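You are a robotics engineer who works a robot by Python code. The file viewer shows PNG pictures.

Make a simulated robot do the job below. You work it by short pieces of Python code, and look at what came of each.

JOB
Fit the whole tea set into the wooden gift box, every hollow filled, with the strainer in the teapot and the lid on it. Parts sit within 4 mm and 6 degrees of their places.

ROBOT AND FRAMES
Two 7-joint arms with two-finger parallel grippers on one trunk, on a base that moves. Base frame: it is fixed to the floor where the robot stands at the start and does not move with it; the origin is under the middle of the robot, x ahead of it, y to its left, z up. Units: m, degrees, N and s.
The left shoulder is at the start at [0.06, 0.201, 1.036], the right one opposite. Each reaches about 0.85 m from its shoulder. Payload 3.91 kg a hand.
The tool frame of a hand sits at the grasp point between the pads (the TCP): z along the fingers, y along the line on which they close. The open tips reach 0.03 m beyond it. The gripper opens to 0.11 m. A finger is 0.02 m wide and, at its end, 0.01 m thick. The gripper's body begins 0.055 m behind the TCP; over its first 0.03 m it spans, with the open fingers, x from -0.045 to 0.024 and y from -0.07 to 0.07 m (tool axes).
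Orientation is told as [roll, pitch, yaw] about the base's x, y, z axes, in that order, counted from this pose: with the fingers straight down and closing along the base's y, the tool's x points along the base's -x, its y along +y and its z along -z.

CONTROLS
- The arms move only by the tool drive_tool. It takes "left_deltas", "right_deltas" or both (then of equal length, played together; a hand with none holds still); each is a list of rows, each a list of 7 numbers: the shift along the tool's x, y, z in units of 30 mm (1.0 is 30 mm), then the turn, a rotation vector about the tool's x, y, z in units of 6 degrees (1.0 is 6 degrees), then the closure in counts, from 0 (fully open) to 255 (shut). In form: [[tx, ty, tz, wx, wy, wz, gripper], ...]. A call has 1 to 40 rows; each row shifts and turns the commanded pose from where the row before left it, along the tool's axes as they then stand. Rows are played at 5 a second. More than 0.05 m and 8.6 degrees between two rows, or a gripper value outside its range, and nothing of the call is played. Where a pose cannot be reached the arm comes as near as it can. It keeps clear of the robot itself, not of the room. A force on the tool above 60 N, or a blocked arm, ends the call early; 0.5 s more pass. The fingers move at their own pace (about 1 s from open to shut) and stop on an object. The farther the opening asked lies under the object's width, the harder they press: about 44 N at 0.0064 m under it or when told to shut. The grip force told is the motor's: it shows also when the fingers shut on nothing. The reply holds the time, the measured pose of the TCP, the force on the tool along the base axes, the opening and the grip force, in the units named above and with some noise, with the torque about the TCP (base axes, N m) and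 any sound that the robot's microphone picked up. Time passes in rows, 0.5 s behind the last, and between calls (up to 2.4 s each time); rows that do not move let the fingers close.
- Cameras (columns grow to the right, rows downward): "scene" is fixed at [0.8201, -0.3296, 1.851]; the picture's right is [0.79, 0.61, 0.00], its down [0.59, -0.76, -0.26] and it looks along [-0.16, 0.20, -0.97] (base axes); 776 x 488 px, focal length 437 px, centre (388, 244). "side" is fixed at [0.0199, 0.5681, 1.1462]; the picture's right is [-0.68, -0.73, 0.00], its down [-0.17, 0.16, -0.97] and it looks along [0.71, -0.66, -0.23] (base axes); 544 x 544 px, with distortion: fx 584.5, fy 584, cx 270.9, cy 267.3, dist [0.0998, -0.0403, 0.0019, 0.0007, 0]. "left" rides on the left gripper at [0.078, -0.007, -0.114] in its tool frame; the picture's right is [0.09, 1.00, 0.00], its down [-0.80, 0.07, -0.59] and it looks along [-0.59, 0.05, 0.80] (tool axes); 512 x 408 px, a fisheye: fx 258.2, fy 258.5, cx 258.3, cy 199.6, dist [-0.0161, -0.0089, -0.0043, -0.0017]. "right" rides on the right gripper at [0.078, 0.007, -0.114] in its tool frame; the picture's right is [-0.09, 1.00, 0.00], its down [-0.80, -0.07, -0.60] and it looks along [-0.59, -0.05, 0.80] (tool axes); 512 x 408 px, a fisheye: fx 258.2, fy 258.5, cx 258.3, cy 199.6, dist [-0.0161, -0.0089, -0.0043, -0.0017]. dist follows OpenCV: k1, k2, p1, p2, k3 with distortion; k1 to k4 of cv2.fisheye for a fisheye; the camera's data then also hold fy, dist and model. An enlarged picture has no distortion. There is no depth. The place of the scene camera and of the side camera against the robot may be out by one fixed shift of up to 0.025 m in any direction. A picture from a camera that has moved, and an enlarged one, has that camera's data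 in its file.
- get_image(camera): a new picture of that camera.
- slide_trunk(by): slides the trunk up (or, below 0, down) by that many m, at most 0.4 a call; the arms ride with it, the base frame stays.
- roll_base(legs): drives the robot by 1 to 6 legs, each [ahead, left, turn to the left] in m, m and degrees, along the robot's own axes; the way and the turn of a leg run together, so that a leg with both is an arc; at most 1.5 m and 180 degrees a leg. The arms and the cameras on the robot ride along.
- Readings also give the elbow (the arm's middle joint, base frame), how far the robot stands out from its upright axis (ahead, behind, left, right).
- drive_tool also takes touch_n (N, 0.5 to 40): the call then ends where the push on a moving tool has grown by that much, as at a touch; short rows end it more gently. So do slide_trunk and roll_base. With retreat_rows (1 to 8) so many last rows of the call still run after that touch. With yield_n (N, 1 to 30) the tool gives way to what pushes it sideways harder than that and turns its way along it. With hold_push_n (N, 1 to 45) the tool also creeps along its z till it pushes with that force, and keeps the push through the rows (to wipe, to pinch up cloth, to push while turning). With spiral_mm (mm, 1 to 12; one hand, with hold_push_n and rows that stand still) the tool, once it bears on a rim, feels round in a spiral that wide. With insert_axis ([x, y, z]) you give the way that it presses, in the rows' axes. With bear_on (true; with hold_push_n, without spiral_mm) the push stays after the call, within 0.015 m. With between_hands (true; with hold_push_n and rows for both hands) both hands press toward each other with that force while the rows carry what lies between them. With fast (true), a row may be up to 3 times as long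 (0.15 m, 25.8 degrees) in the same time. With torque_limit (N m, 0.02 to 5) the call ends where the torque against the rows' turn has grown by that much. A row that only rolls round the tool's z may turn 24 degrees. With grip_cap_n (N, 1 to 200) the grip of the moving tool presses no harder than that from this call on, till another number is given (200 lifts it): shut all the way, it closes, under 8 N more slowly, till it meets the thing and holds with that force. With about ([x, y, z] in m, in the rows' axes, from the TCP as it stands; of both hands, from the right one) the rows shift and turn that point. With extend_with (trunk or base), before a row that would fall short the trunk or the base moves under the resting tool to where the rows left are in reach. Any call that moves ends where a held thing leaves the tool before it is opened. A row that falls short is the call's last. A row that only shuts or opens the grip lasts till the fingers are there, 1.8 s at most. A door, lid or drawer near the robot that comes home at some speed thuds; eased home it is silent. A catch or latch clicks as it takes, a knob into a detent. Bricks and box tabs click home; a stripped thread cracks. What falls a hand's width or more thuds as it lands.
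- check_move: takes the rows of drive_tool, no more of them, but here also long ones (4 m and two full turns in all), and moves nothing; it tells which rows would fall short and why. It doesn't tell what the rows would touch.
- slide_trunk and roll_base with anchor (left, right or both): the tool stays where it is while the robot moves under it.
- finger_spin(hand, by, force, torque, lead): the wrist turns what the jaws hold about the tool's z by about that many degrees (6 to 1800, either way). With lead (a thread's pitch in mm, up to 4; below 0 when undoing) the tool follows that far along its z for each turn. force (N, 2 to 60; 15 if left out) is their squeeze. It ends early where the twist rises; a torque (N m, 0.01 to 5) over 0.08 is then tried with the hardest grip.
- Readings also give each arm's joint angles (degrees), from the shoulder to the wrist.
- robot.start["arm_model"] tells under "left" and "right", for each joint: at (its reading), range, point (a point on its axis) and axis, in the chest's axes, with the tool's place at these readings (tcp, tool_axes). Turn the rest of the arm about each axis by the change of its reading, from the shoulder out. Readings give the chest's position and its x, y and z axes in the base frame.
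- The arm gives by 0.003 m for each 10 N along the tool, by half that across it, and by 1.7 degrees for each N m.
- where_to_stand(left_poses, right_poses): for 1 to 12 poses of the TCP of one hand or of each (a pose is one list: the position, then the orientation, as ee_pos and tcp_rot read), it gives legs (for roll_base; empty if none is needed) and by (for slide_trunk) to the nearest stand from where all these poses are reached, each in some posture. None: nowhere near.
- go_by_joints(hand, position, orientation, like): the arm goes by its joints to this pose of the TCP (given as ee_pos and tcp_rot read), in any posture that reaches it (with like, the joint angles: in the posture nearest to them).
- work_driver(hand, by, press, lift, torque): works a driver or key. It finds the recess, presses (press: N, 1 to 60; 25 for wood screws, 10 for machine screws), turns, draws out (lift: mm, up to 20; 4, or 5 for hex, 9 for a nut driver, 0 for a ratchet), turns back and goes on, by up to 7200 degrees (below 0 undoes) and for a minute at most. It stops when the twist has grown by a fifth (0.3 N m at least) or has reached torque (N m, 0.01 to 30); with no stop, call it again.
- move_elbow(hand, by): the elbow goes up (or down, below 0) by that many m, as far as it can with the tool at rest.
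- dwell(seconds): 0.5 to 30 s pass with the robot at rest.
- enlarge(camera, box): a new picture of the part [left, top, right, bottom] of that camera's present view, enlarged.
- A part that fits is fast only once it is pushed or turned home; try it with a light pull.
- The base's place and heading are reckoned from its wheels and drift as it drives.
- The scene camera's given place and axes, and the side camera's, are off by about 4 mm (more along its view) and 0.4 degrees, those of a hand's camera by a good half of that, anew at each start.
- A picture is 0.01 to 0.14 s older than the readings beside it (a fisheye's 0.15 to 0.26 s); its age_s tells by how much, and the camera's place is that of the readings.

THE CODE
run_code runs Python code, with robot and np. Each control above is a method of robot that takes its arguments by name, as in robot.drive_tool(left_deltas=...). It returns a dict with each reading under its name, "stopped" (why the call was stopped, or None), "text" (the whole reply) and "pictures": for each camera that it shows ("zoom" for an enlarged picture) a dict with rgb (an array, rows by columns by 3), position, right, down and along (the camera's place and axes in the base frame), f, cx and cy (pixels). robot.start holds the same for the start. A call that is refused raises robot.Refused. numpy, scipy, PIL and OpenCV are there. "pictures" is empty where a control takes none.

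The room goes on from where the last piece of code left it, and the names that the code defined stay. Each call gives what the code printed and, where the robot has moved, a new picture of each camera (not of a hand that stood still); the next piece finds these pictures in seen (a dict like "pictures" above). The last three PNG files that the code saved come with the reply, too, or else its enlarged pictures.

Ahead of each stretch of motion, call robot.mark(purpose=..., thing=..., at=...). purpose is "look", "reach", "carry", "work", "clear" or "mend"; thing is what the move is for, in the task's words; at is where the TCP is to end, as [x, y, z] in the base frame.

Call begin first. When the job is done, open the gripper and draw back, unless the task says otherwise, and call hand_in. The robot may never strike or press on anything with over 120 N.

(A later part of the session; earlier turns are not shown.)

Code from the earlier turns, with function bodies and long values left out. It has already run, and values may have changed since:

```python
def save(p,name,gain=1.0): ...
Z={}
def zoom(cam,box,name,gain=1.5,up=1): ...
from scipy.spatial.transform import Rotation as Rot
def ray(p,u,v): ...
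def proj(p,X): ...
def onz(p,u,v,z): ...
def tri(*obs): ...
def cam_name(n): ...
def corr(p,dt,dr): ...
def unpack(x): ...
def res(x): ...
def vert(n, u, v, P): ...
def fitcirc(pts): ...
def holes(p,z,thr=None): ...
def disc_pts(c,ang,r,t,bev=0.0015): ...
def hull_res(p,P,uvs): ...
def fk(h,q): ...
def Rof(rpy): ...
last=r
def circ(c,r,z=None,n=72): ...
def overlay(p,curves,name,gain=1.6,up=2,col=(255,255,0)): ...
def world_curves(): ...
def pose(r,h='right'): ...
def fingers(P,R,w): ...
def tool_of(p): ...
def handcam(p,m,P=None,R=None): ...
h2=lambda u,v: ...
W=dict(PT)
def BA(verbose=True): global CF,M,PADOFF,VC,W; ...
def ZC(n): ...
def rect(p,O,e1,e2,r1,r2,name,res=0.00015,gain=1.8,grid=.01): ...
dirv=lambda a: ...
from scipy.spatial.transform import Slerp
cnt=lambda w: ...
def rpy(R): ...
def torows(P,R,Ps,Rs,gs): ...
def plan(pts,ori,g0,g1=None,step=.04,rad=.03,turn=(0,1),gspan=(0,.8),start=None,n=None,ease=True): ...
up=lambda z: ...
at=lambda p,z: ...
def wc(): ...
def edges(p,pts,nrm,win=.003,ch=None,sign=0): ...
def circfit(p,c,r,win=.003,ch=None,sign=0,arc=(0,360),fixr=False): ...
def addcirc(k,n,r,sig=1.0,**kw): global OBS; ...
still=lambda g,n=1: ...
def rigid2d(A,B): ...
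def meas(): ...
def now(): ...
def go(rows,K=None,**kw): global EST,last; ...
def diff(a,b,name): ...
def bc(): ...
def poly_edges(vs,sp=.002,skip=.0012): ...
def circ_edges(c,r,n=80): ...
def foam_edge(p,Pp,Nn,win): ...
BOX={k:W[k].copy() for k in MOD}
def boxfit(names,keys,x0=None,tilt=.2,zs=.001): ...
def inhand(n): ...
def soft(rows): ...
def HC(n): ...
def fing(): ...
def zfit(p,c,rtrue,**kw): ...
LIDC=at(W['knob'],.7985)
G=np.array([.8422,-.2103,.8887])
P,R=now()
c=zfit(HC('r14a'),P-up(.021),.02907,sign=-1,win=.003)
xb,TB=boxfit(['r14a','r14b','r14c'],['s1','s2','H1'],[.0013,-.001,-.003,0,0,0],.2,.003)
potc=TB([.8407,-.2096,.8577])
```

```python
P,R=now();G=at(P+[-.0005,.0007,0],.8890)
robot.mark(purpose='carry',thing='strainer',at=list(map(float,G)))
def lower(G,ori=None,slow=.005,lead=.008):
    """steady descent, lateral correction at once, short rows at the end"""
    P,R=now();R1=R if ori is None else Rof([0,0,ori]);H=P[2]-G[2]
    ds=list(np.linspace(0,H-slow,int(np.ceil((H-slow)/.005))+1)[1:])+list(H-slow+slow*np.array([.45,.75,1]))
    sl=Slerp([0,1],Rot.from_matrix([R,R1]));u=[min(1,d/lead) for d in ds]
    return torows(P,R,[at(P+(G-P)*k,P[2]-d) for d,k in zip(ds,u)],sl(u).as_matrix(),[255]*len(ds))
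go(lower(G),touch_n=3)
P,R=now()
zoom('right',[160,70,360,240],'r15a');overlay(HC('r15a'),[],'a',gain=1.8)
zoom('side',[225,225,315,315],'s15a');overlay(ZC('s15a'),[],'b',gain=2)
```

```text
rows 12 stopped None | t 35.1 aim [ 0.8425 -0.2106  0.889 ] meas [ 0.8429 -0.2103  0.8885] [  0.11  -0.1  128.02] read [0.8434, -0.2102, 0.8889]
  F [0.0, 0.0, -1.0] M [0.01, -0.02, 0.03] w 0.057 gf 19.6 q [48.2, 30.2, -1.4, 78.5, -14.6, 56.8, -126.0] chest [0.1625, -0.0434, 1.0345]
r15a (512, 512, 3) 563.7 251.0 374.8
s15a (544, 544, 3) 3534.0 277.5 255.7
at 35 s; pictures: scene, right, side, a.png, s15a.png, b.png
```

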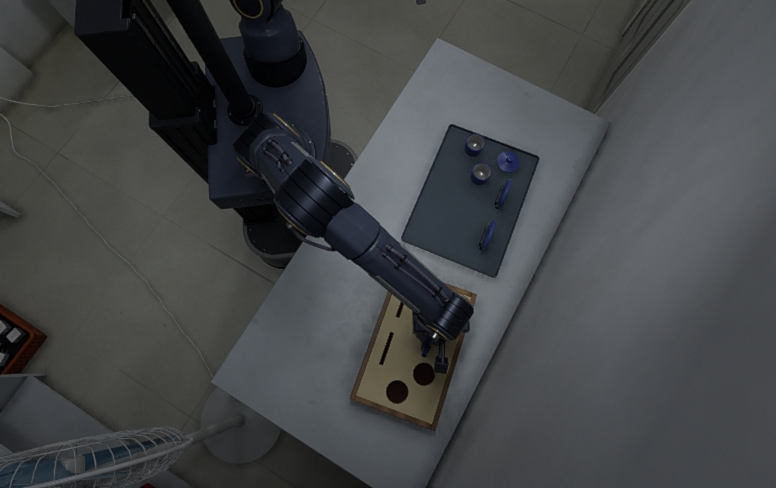

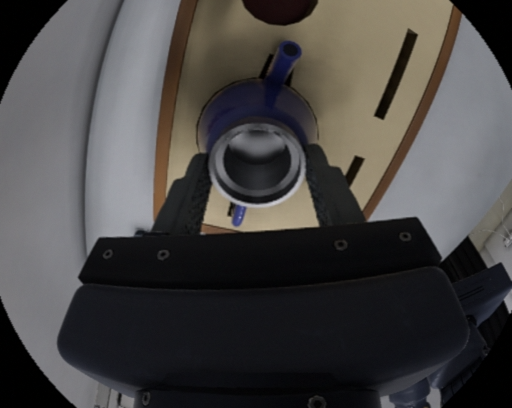

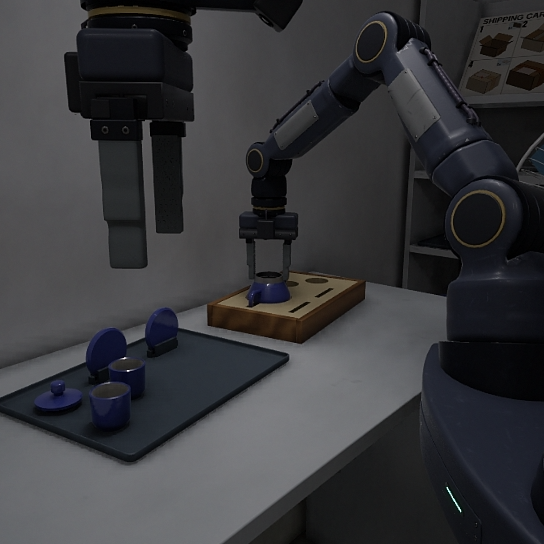

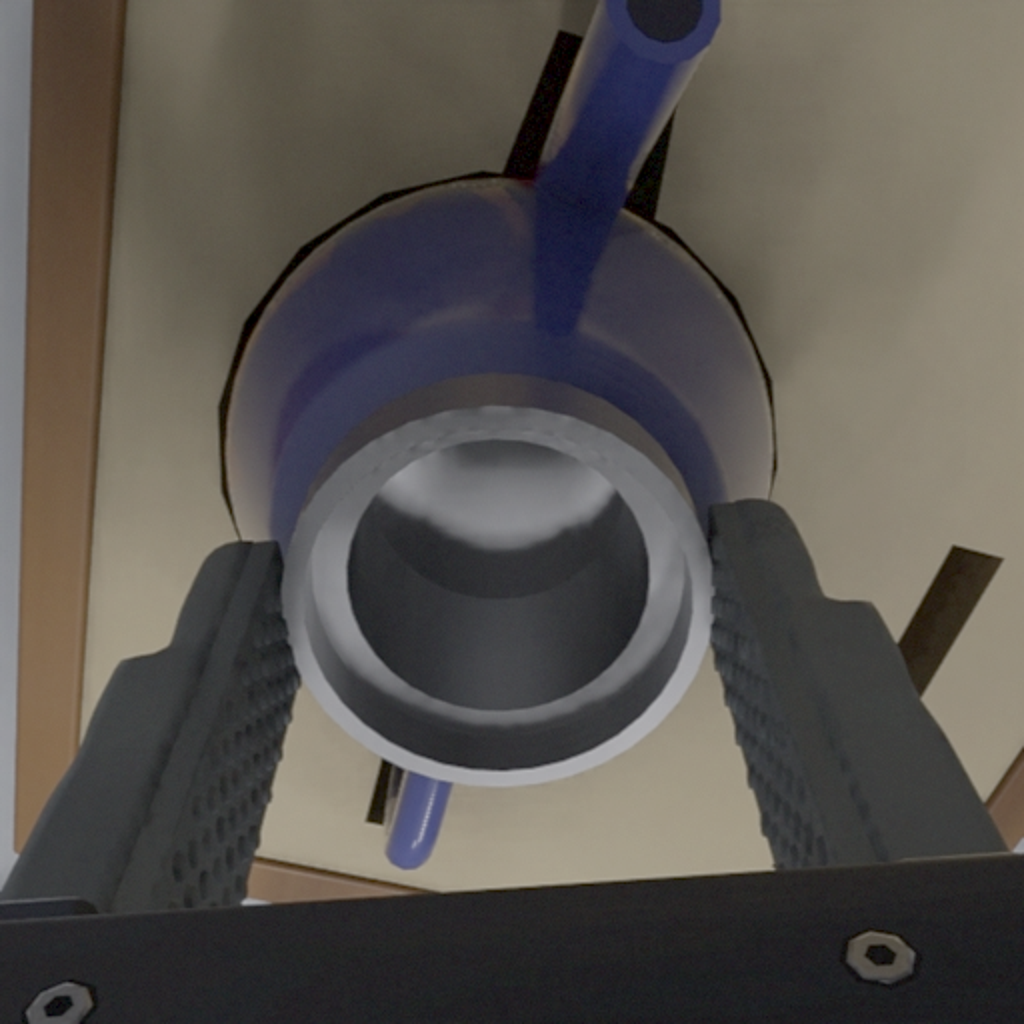

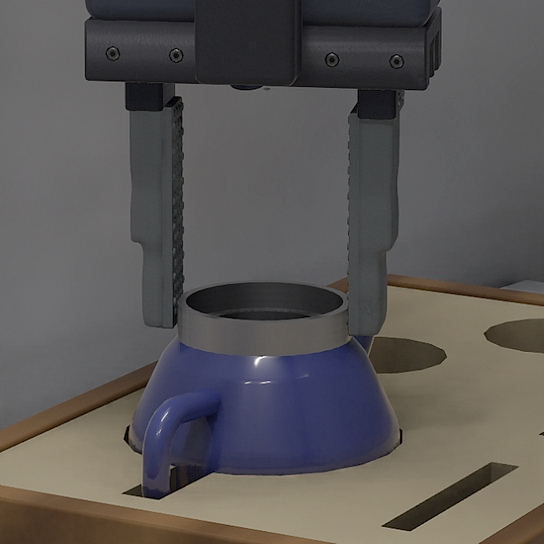

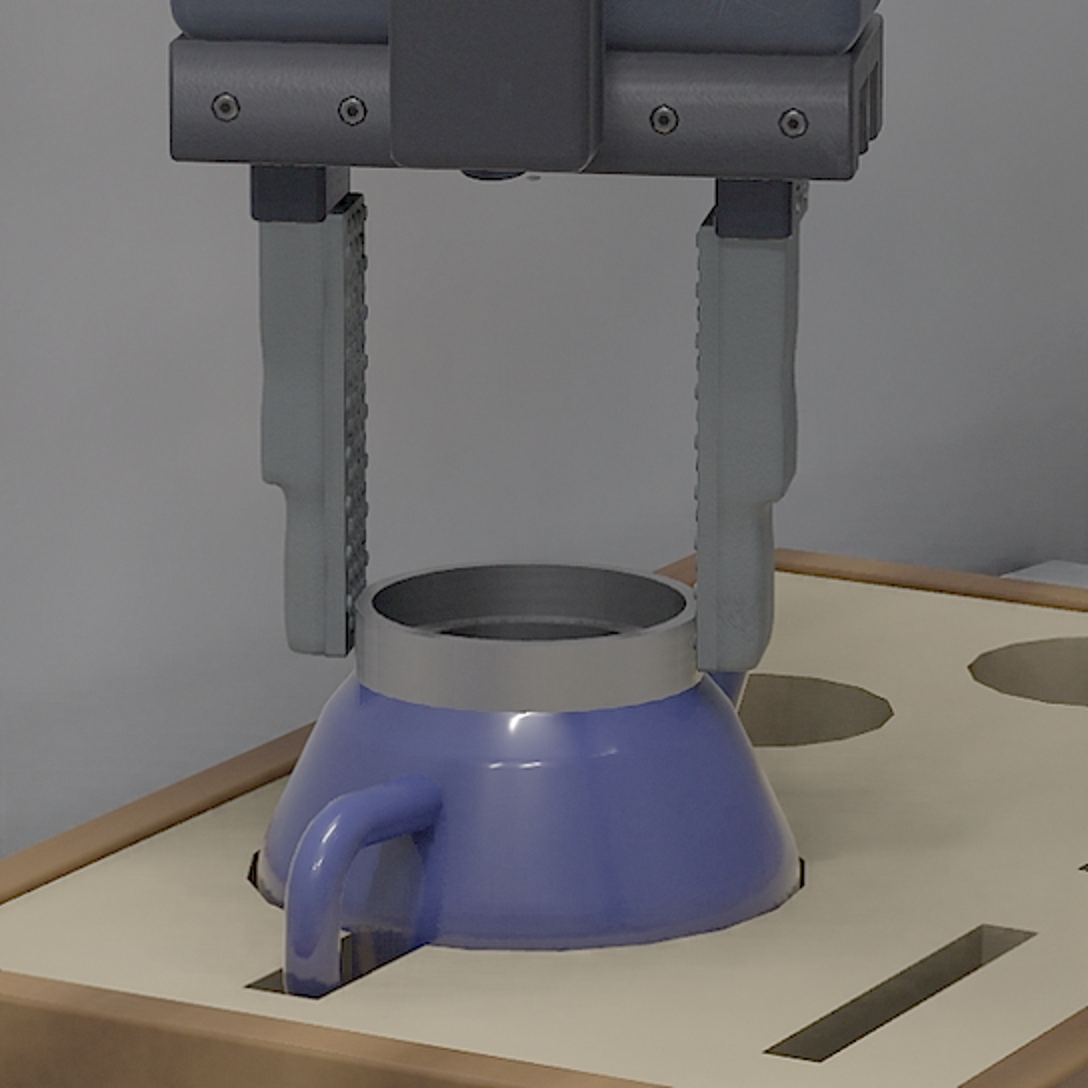

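```python
P,R=now();STR_TCP=P.copy()
robot.mark(purpose='clear',thing='strainer',at=list(map(float,P-up(.0008))))
go([[0,0,.027,0,0,0,255]]+still(cnt(.072)))
P,R=now()
zoom('right',[160,70,360,240],'r16a');c=zfit(HC('r16a'),P-up(.021),.02907,sign=-1,win=.002);print(c,R.T@(c[0]-P));STRC=c[0]
assert np.linalg.norm(c[0]-P+up(.021))<.003
G=np.array([.7513,.2647,.834])
robot.mark(purpose='reach',thing='lid',at=list(map(float,G)))
go(soft(plan([at(P,.95),at(G,.945),at(G,.866)],128,cnt(.072),cnt(.034),rad=[.04,.045],gspan=(.15,.6))))
P,R=now()
zoom('right',[190,80,330,210],'r17a');overlay(HC('r17a'),[circ(G,.0295,.796),circ(G,.0088,.816)]+fing(),'a',gain=1.8)
print(circfit(ZC('tcups'),at(W['knob'],.7965),.0295,sign=-1,ch=[-.5,-.5,1]))
c=zfit(HC('r17a'),at(G,.795),.0297,sign=-1,ch=[-.5,-.5,1]);print(c,R.T@(c[0]-P))
zoom('side',[15,335,105,425],'s17a');overlay(ZC('s17a'),[circ(W['knob'],.0297,.7965),circ(W['knob'],.0088,.816),circ(W['knob'],.0088,.807),circ(W['knob'],.0055,.801)]+fing(),'b',gain=2)
```

```text
rows 2 stopped None | t 36.0 aim [ 0.8426 -0.2105  0.888 ] meas [ 0.8421 -0.2107  0.8883] [ -0.31  -0.06 128.04] read [0.8423, -0.2103, 0.8883]
  F [0.2, 1.1, 0.4] M [-0.02, -0.01, -0.02] w 0.072 gf 0.1 q [48.5, 30.1, -1.3, 78.9, -14.4, 56.1, -126.2] chest [0.1625, -0.0434, 1.0345]
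r16a (512, 512, 3) 563.7 251.0 374.8
(array([ 0.8426, -0.2106,  0.8683]), 0.04, 82) [ 0.0001 -0.      0.0198]
rows 19 stopped None | t 40.3 aim [0.7513 0.2647 0.866 ] meas [0.7491 0.2663 0.8666] [ -0.08   0.11 128.31] read [0.7489, 0.2664, 0.8668]
  F [-1.0, 0.1, 0.4] M [0.0, 0.01, 0.0] w 0.0342 gf 0.0 q [-0.5, 60.1, 3.1, 55.7, -25.0, 66.9, -70.9] chest [0.1619, -0.0424, 1.0355]
r17a (512, 512, 3) 846.5 249.2 457.2
(array([0.7503, 0.2652, 0.7965]), np.float64(0.03041), 0.16, 90)
(array([0.7522, 0.2641, 0.7976]), 0.11, 84) [ 0.0025 -0.0008  0.0688]
s17a (544, 544, 3) 3569.0 1538.9 -405.1
at 40 s; pictures: scene, right, side, a.png, s17a.png, b.png
```

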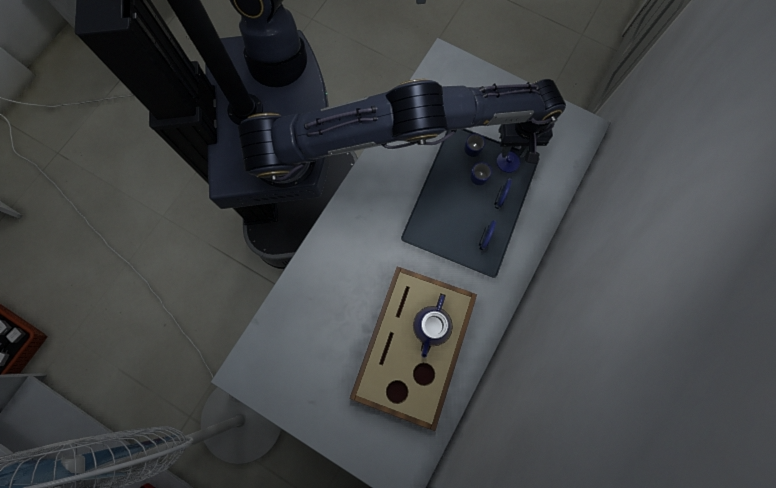

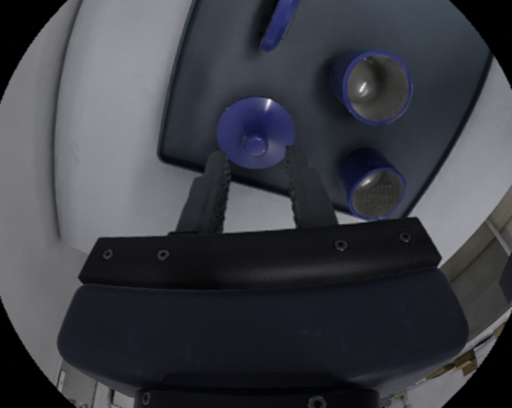

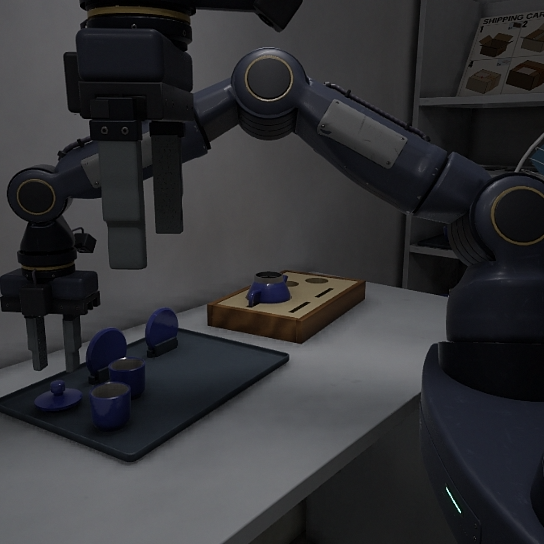

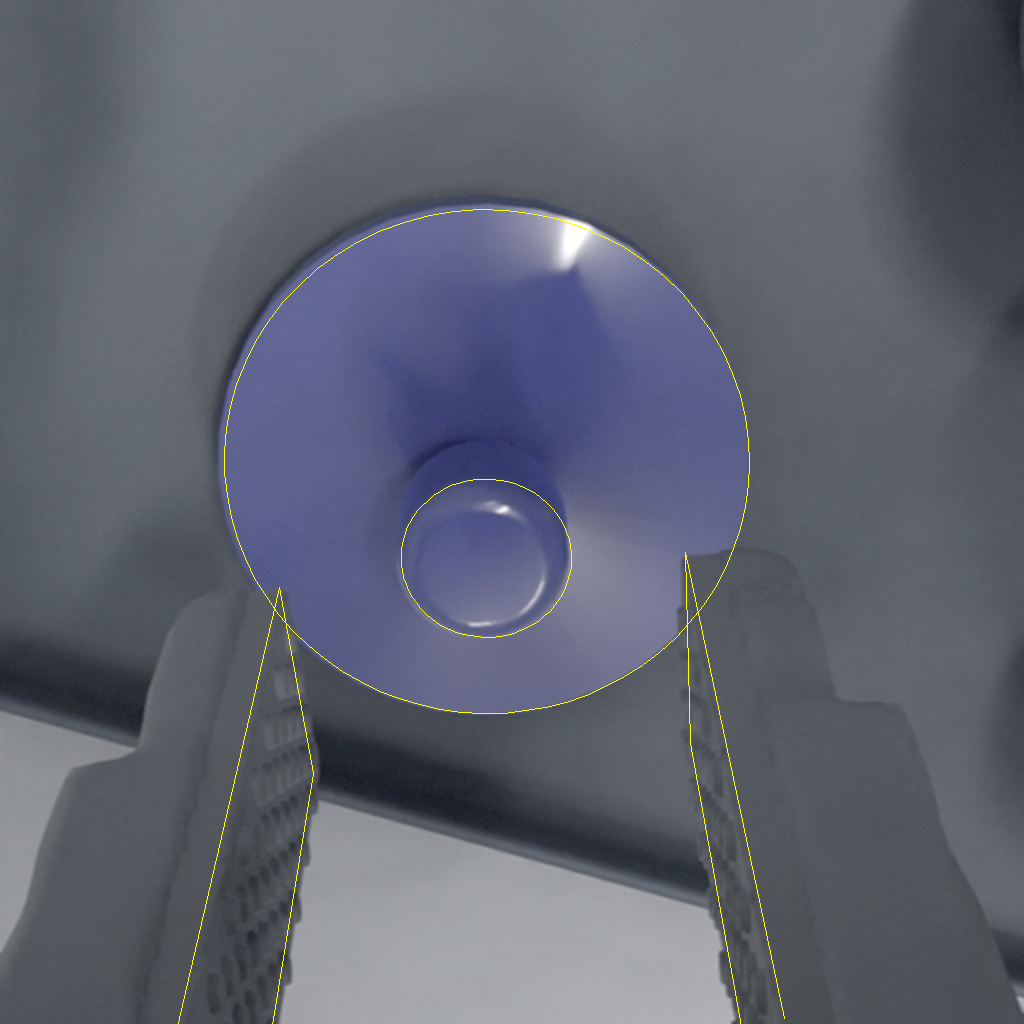

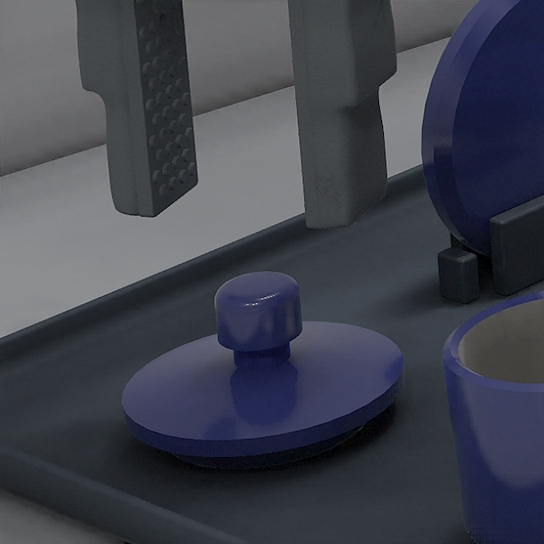

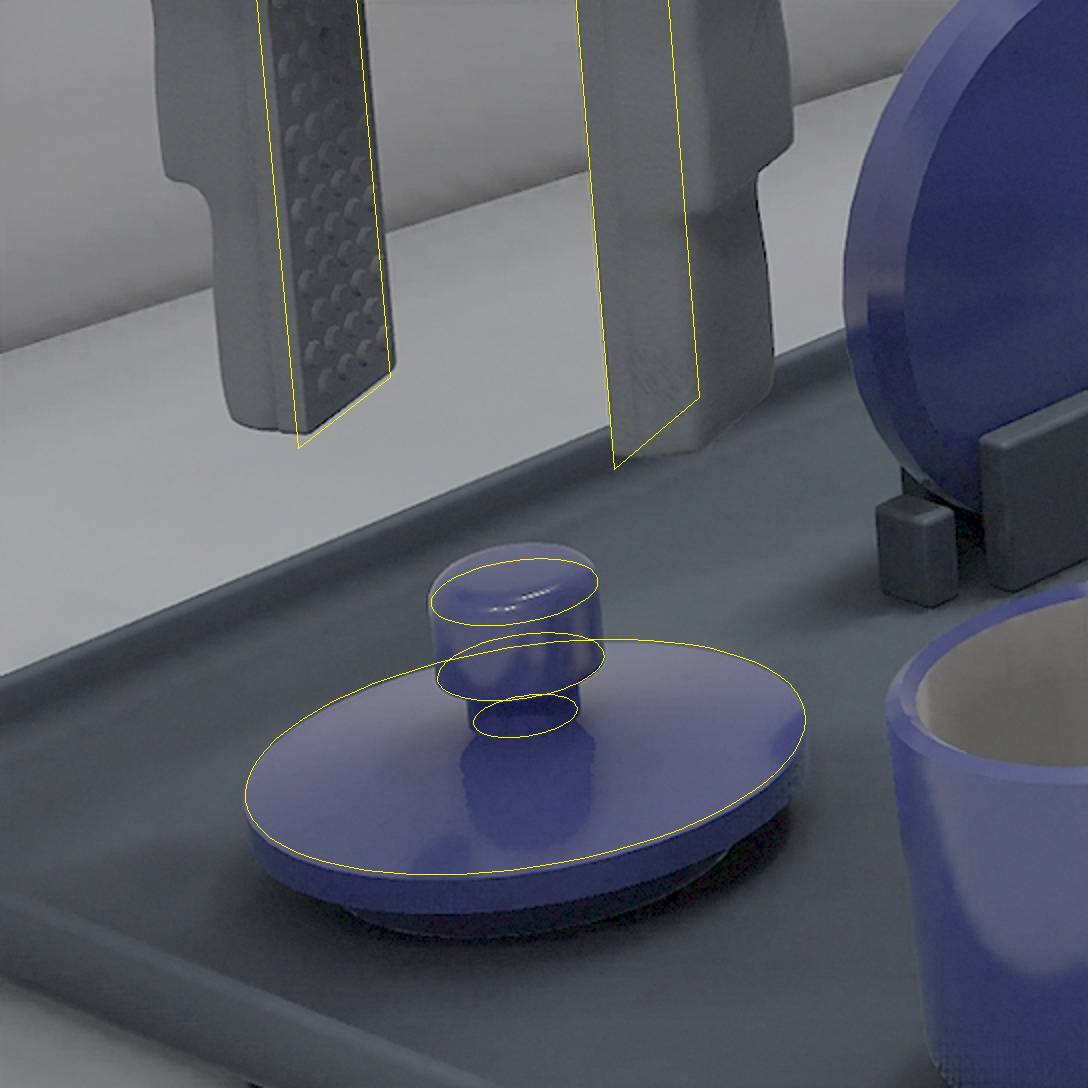

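```python
G=np.array([.7515,.2649,.833])
robot.mark(purpose='reach',thing='lid',at=list(map(float,G)))
go(plan([G],128,cnt(.034),cnt(.03),step=.015)+still(255),grip_cap_n=22)
P,R=now()
zoom('right',[180,80,340,230],'r18a');overlay(HC('r18a'),[circ(P,.030,P[2]-.038),circ(P,.0088,P[2]-.017)]+fing(),'a',gain=1.8)
zoom('side',[15,335,105,425],'s18a');overlay(ZC('s18a'),[circ(W['knob'],.0297,.7965)]+fing(),'b',gain=2)
zoom('scene',[400,285,470,360],'t18a');overlay(ZC('t18a'),[circ([.8407,-.2096,0],.029,.8693)],'c')
print(circfit(ZC('t18a'),[.8407,-.2096,.8693],.029,sign=-1,win=.002))
```

```text
rows 5 stopped None | t 42.7 aim [0.7515 0.2649 0.833 ] meas [0.7511 0.2656 0.8345] [ -0.04   0.23 127.81] read [0.7512, 0.2663, 0.834]
  F [-0.7, -0.4, 0.3] M [-0.01, -0.01, 0.03] w 0.0165 gf 19.5 q [0.5, 63.0, 2.6, 55.8, -25.3, 63.7, -70.3] chest [0.162, -0.0424, 1.0355]
r18a (512, 512, 3) 733.5 249.9 402.5
s18a (544, 544, 3) 3569.0 1538.9 -405.1
t18a (488, 776, 3) 2844.7 82.2 -266.8
(array([ 0.8414, -0.2099,  0.8693]), np.float64(0.02902), 0.04, 90)
at 43 s; pictures: scene, right, side, b.png, t18a.png, c.png
```

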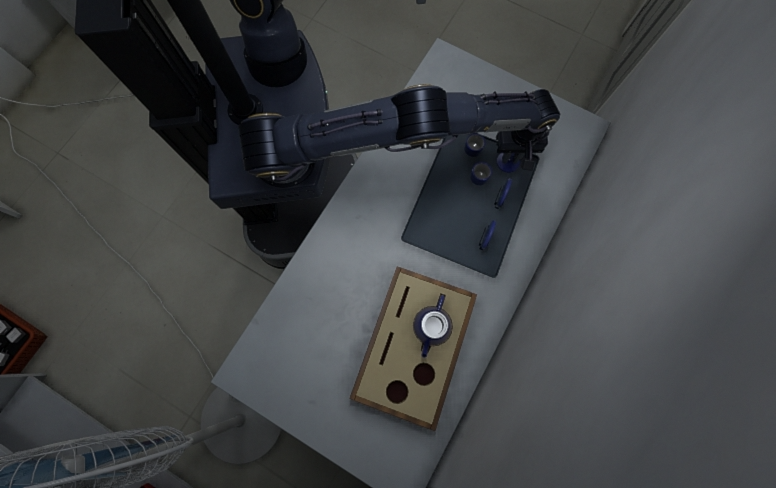

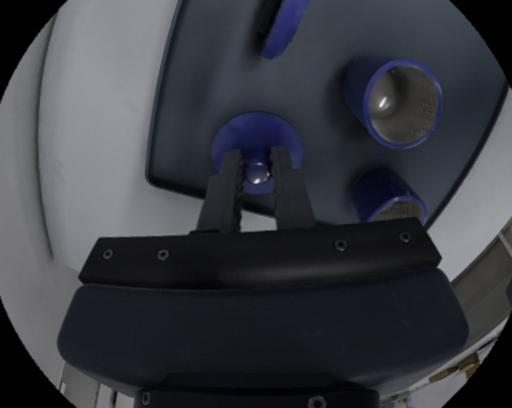

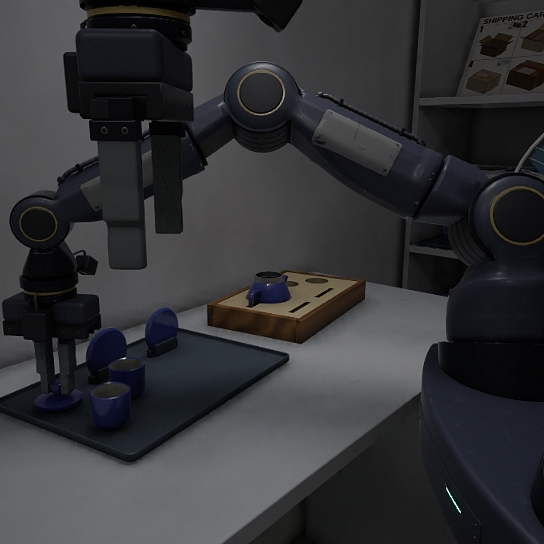

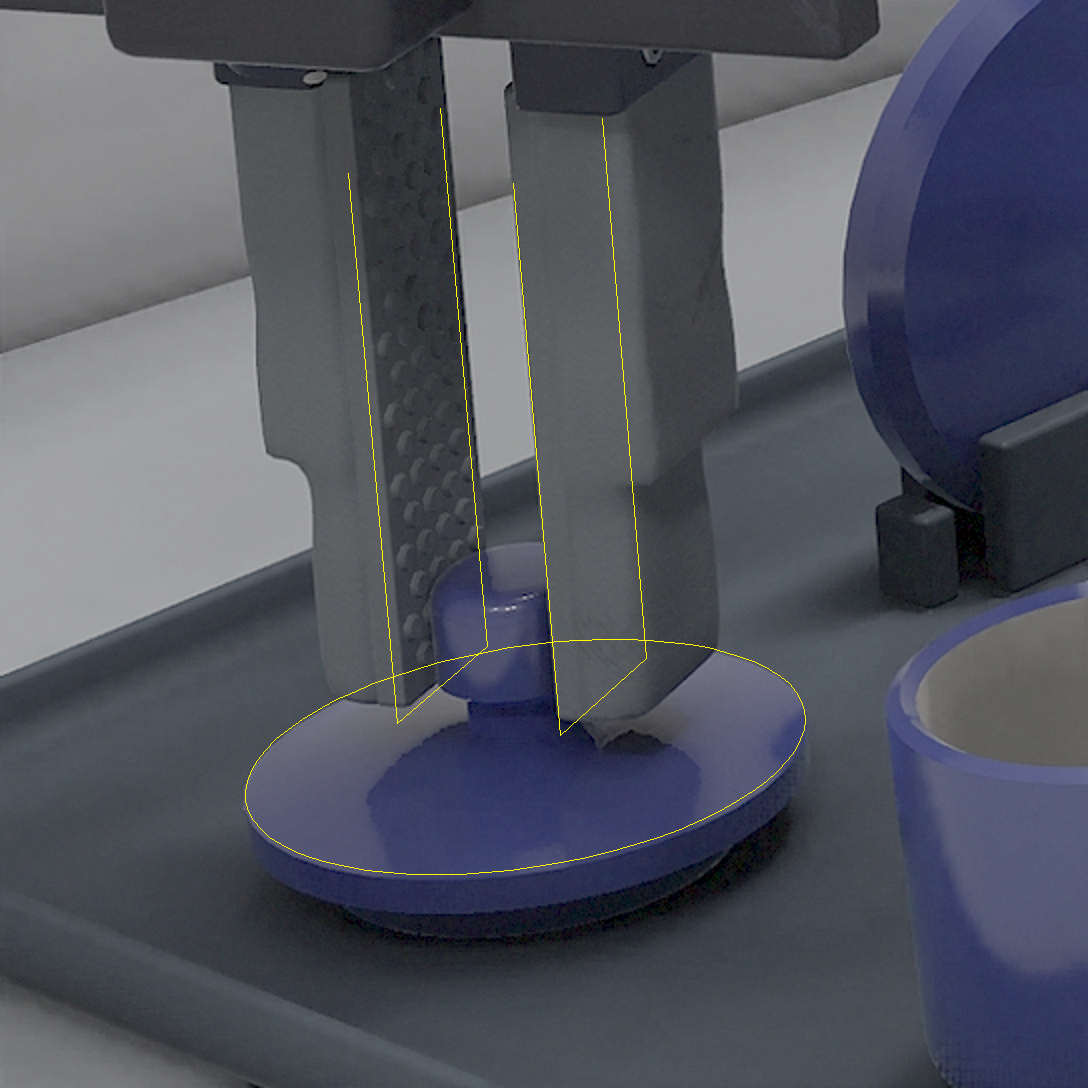

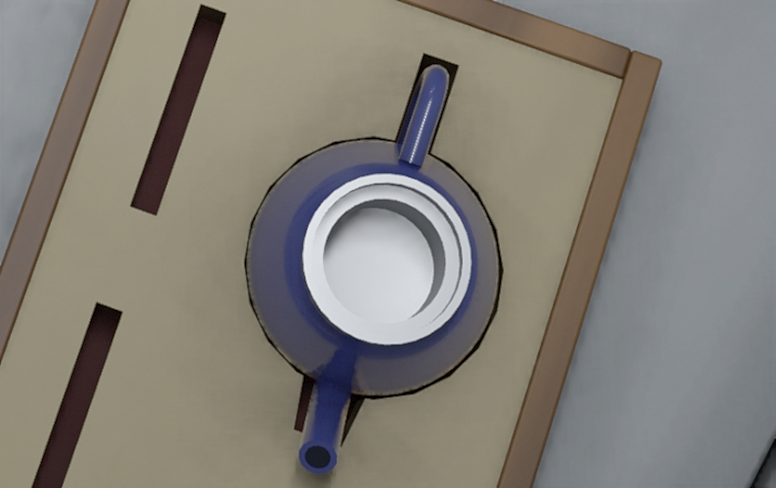

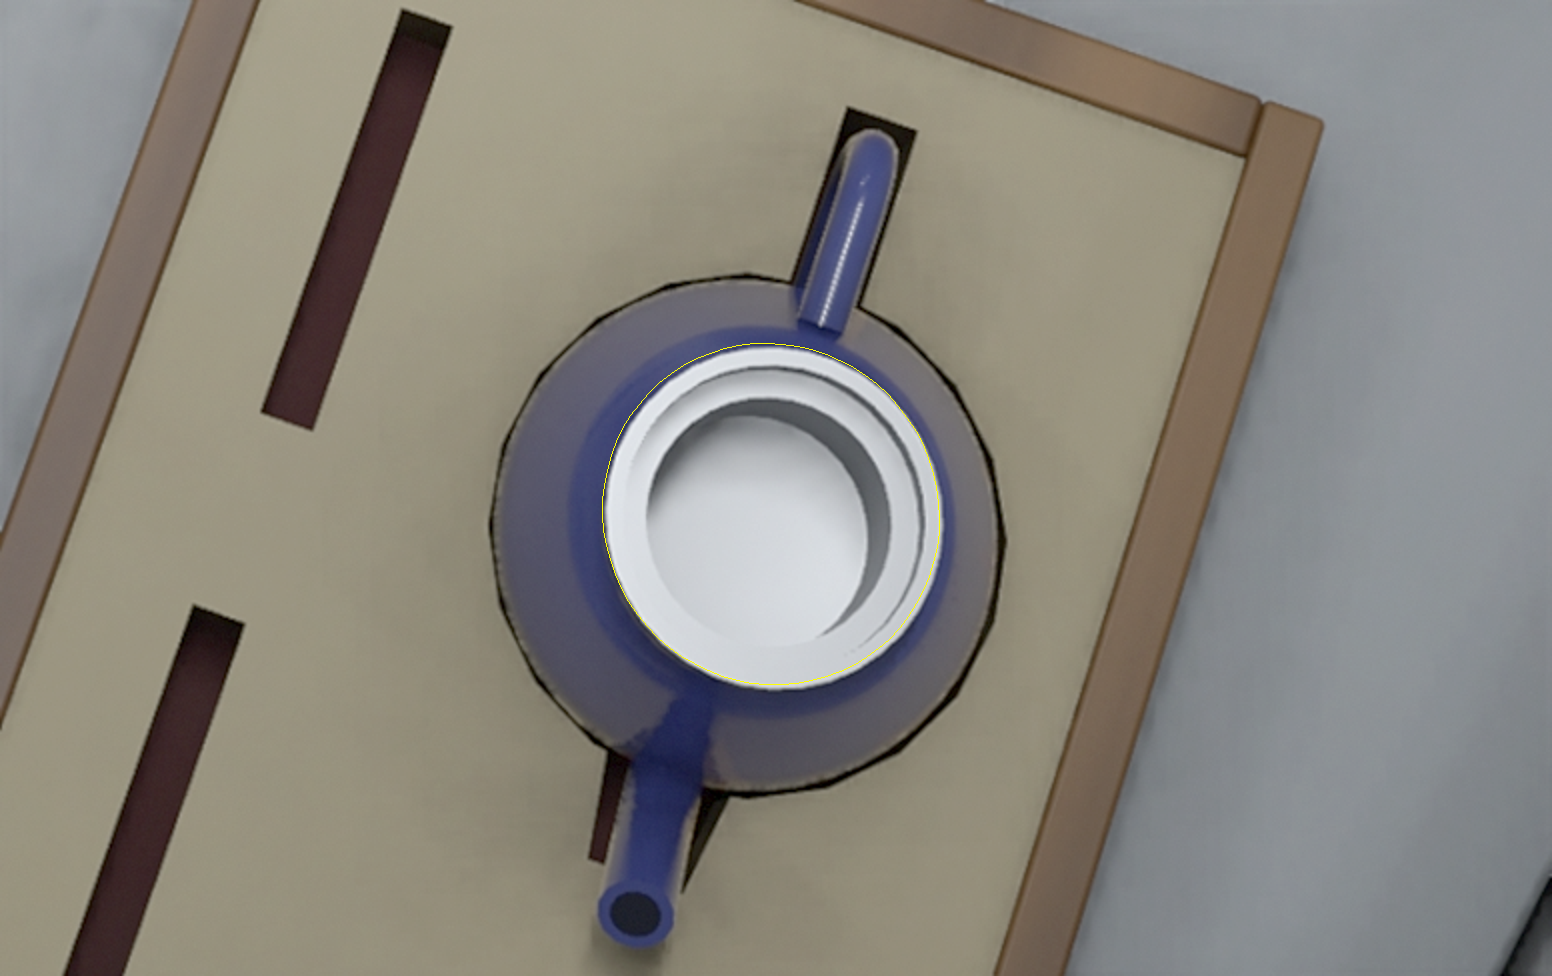

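```python
P,R=now()
c=circfit(HC('r18a'),P-up(.0395),.030,sign=-1,ch=[-.5,-.5,1]);print('lid in hand',c,R.T@(c[0]-P))
G=np.array([.8426,-.2106,.9108])
robot.mark(purpose='carry',thing='lid',at=list(map(float,G)))
go(soft(plan([at(P,.965),at(G,.968),at(G,.93)],128,255,rad=[.06,.035])))
P,R=now()
zoom('right',[180,80,340,230],'r19a');zoom('right',[270,0,440,200],'r19b');zoom('right',[195,0,350,110],'r19c')
xb,TB=boxfit(['r19a','r19b','r19c'],['s1','s2','H1'],[.0013,-.001,-.002,0,0,0],.2,.003);sc=TB([.8414,-.2099,.8693]);print('  strainer from TCP',sc-P)
overlay(HC('r19a'),[circ(sc,.029),circ(P,.030,P[2]-.0425),circ(P,.0088,P[2]-.0185)],'a',gain=1.8)
diff('r18a','r19a','c')
zoom('side',[225,215,315,305],'s19a');overlay(ZC('s19a'),[],'b',gain=2)
import os;os.remove('s19a.png')
```

```text
lid in hand (array([0.7511, 0.2656, 0.794 ]), np.float64(0.03028), 0.07, 68) [-0.0006 -0.0001  0.0395]
rows 20 stopped None | t 47.0 aim [ 0.8426 -0.2106  0.93  ] meas [ 0.8423 -0.2124  0.9276] [ -0.01  -0.02 127.78] read [0.842, -0.2136, 0.9272]
  F [0.0, 0.9, -0.6] M [-0.01, 0.03, 0.04] w 0.0165 gf 19.1 q [47.2, 26.8, -1.6, 76.9, -14.0, 61.7, -126.4] chest [0.1619, -0.0428, 1.035]
r19a (512, 512, 3) 733.5 249.9 402.5
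r19b (512, 512, 3) 359.9 14.7 511.1
r19c (512, 512, 3) 625.3 204.2 703.5
boxfit n 374 med 0.08 mm  shift [ 1.1559 -0.9637  0.671 ] rot [-0.0429 -0.0466  0.0087]
  strainer from TCP [ 0.0001  0.0009 -0.0586]
s19a (544, 544, 3) 3530.9 277.5 316.0
at 47 s; pictures: scene, right, side, a.png, c.png, b.png
```

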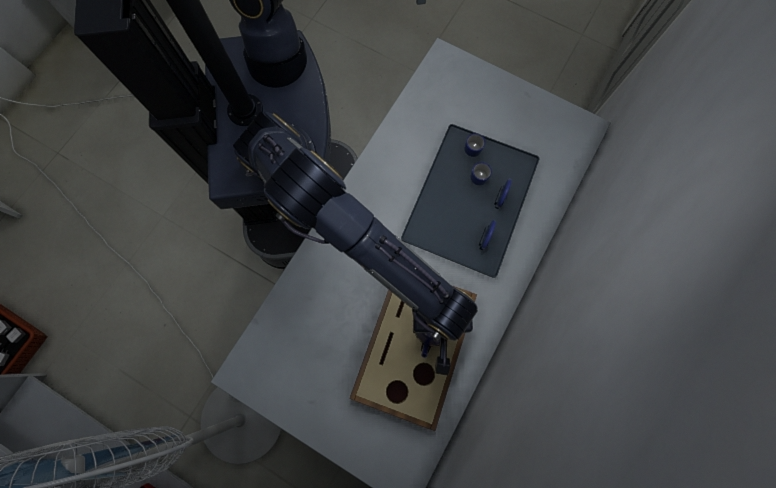

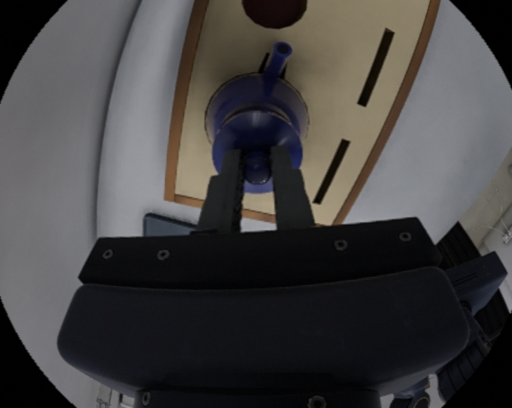

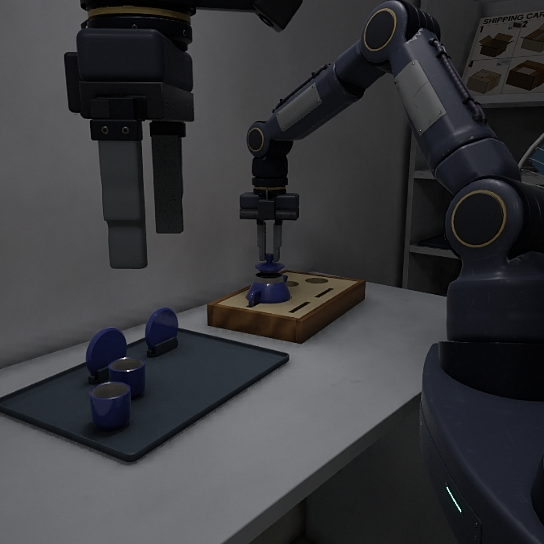

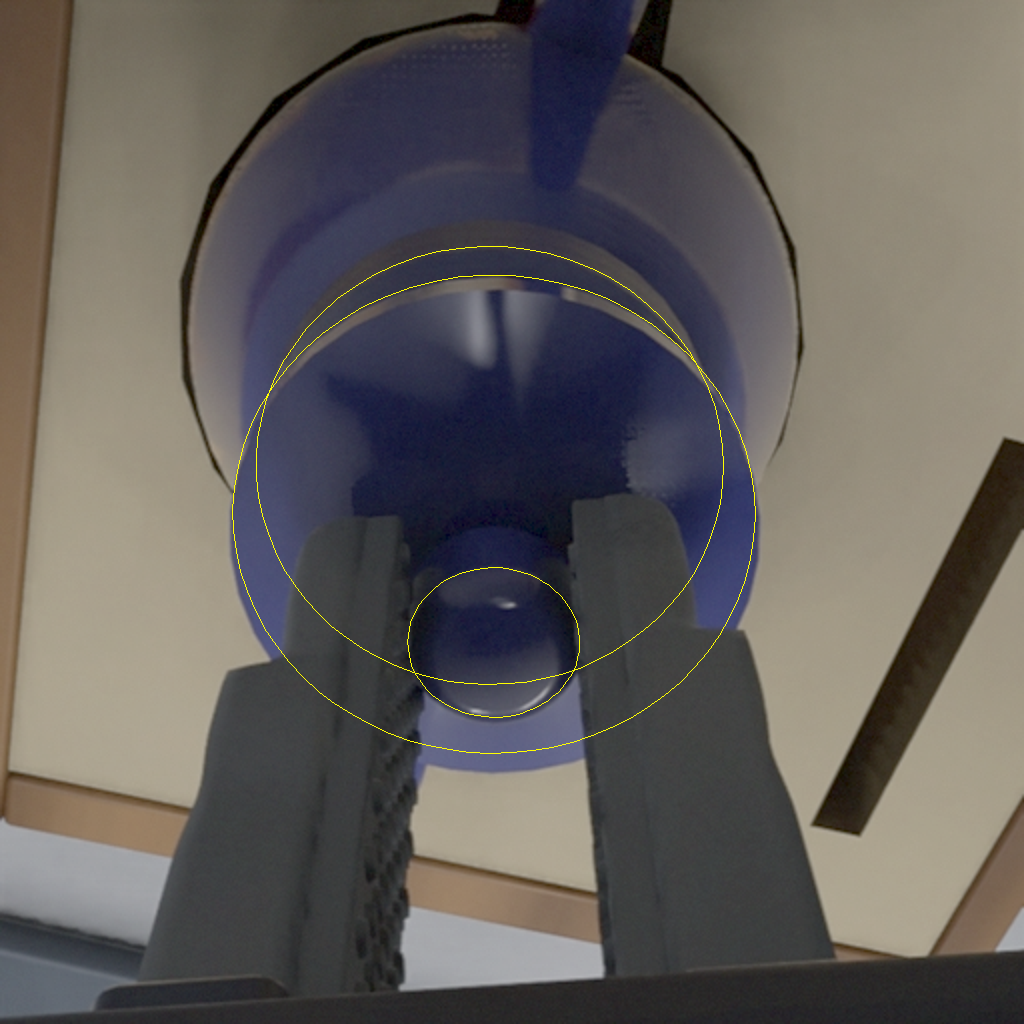

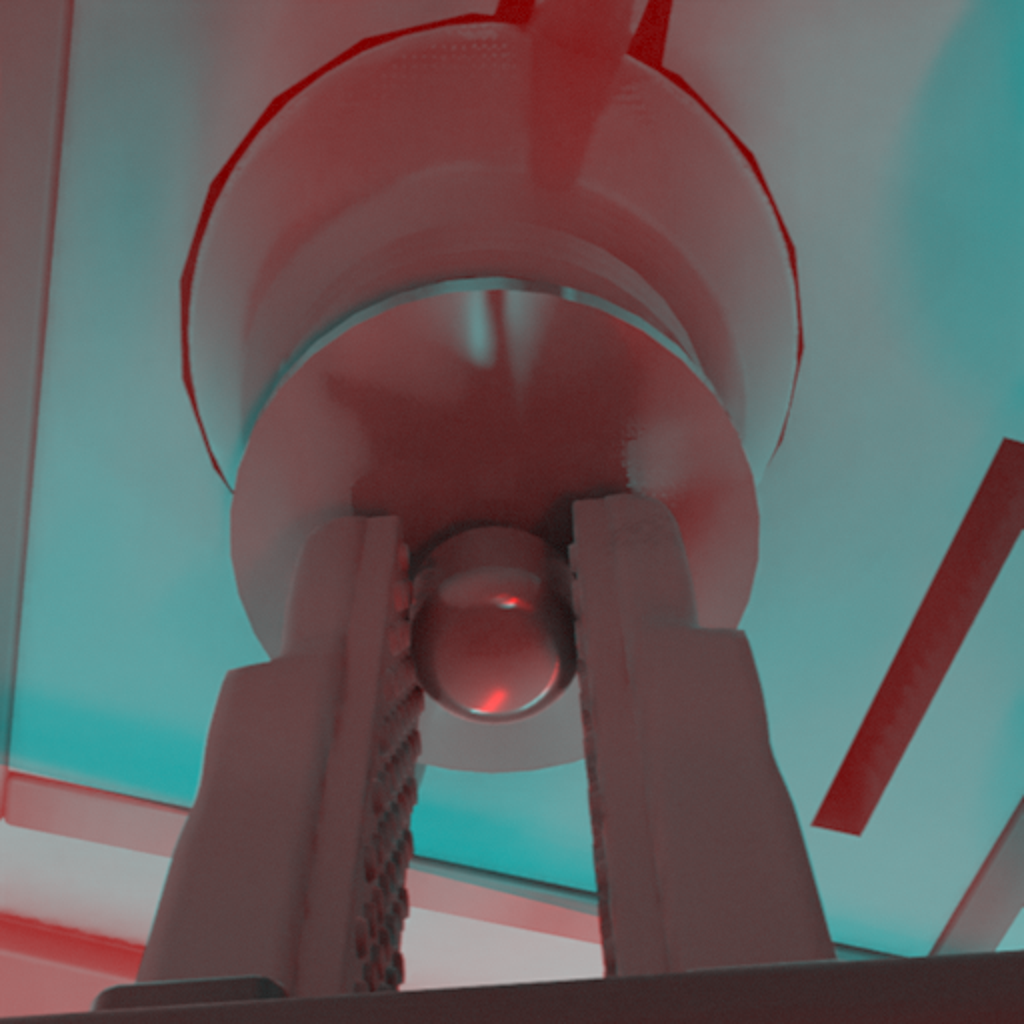

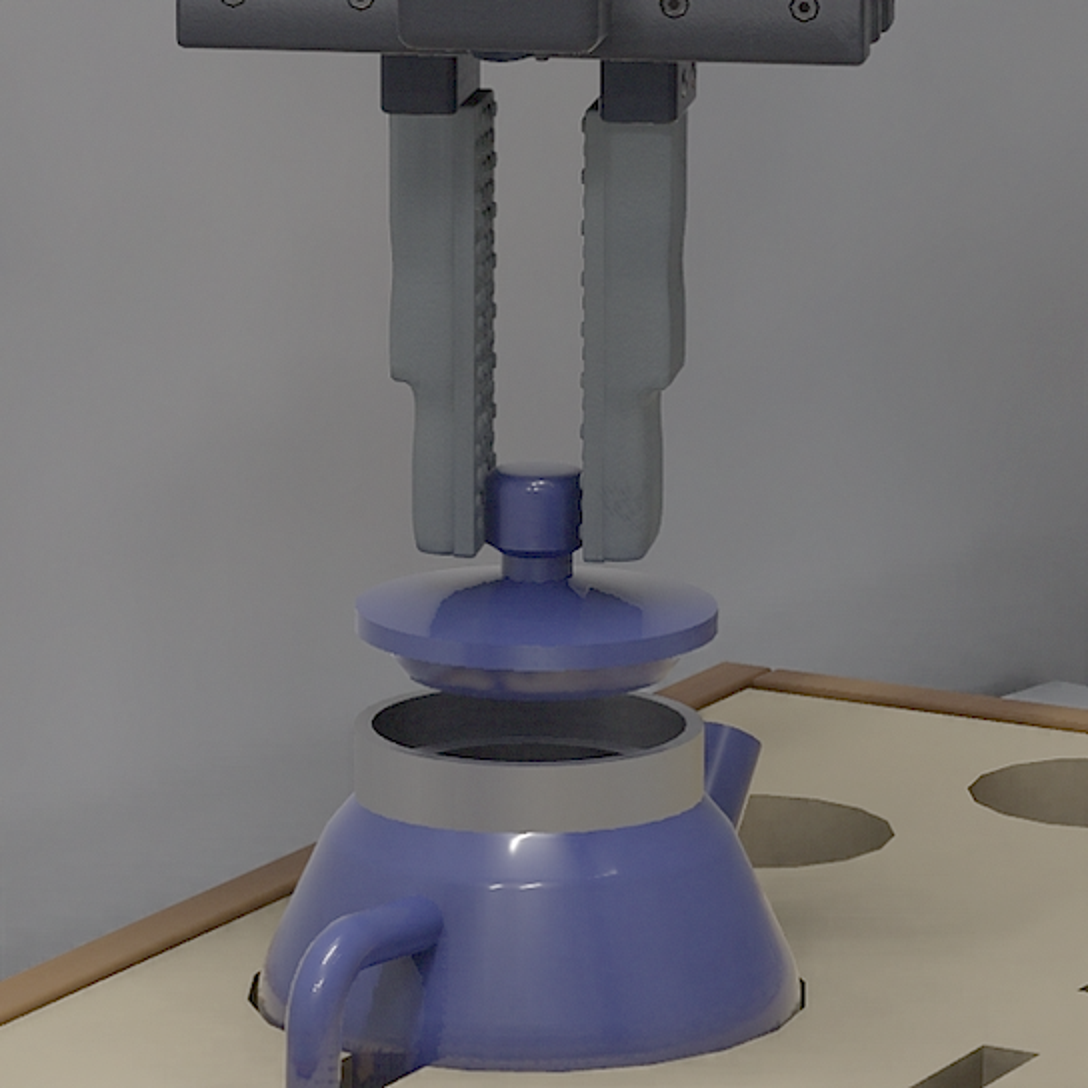

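```python
P,R=now();G=P+[.0007,.0008,-.0178]
robot.mark(purpose='carry',thing='lid',at=list(map(float,G)))
go(lower(G,128),touch_n=4)
P,R=now()
zoom('right',[180,80,340,230],'r20a');overlay(HC('r20a'),[],'a',gain=1.8);os.remove('r20a.png')
zoom('side',[225,215,315,305],'s20a');overlay(ZC('s20a'),[],'b',gain=2);os.remove('s20a.png')
```

```text
rows 6 stopped None | t 48.5 aim [ 0.8431 -0.2109  0.9108] meas [ 0.8437 -0.2096  0.9115] [  0.01   0.11 127.84] read [0.8436, -0.2093, 0.9113]
  F [0.9, 0.0, 2.6] M [-0.09, -0.01, -0.01] w 0.0165 gf 19.7 q [47.4, 28.4, -1.7, 77.3, -14.2, 59.6, -126.1] chest [0.1618, -0.0427, 1.035]
r20a (512, 512, 3) 733.5 249.9 402.5
s20a (544, 544, 3) 3530.9 277.5 316.0
at 49 s; pictures: scene, right, side, a.png, b.png
```

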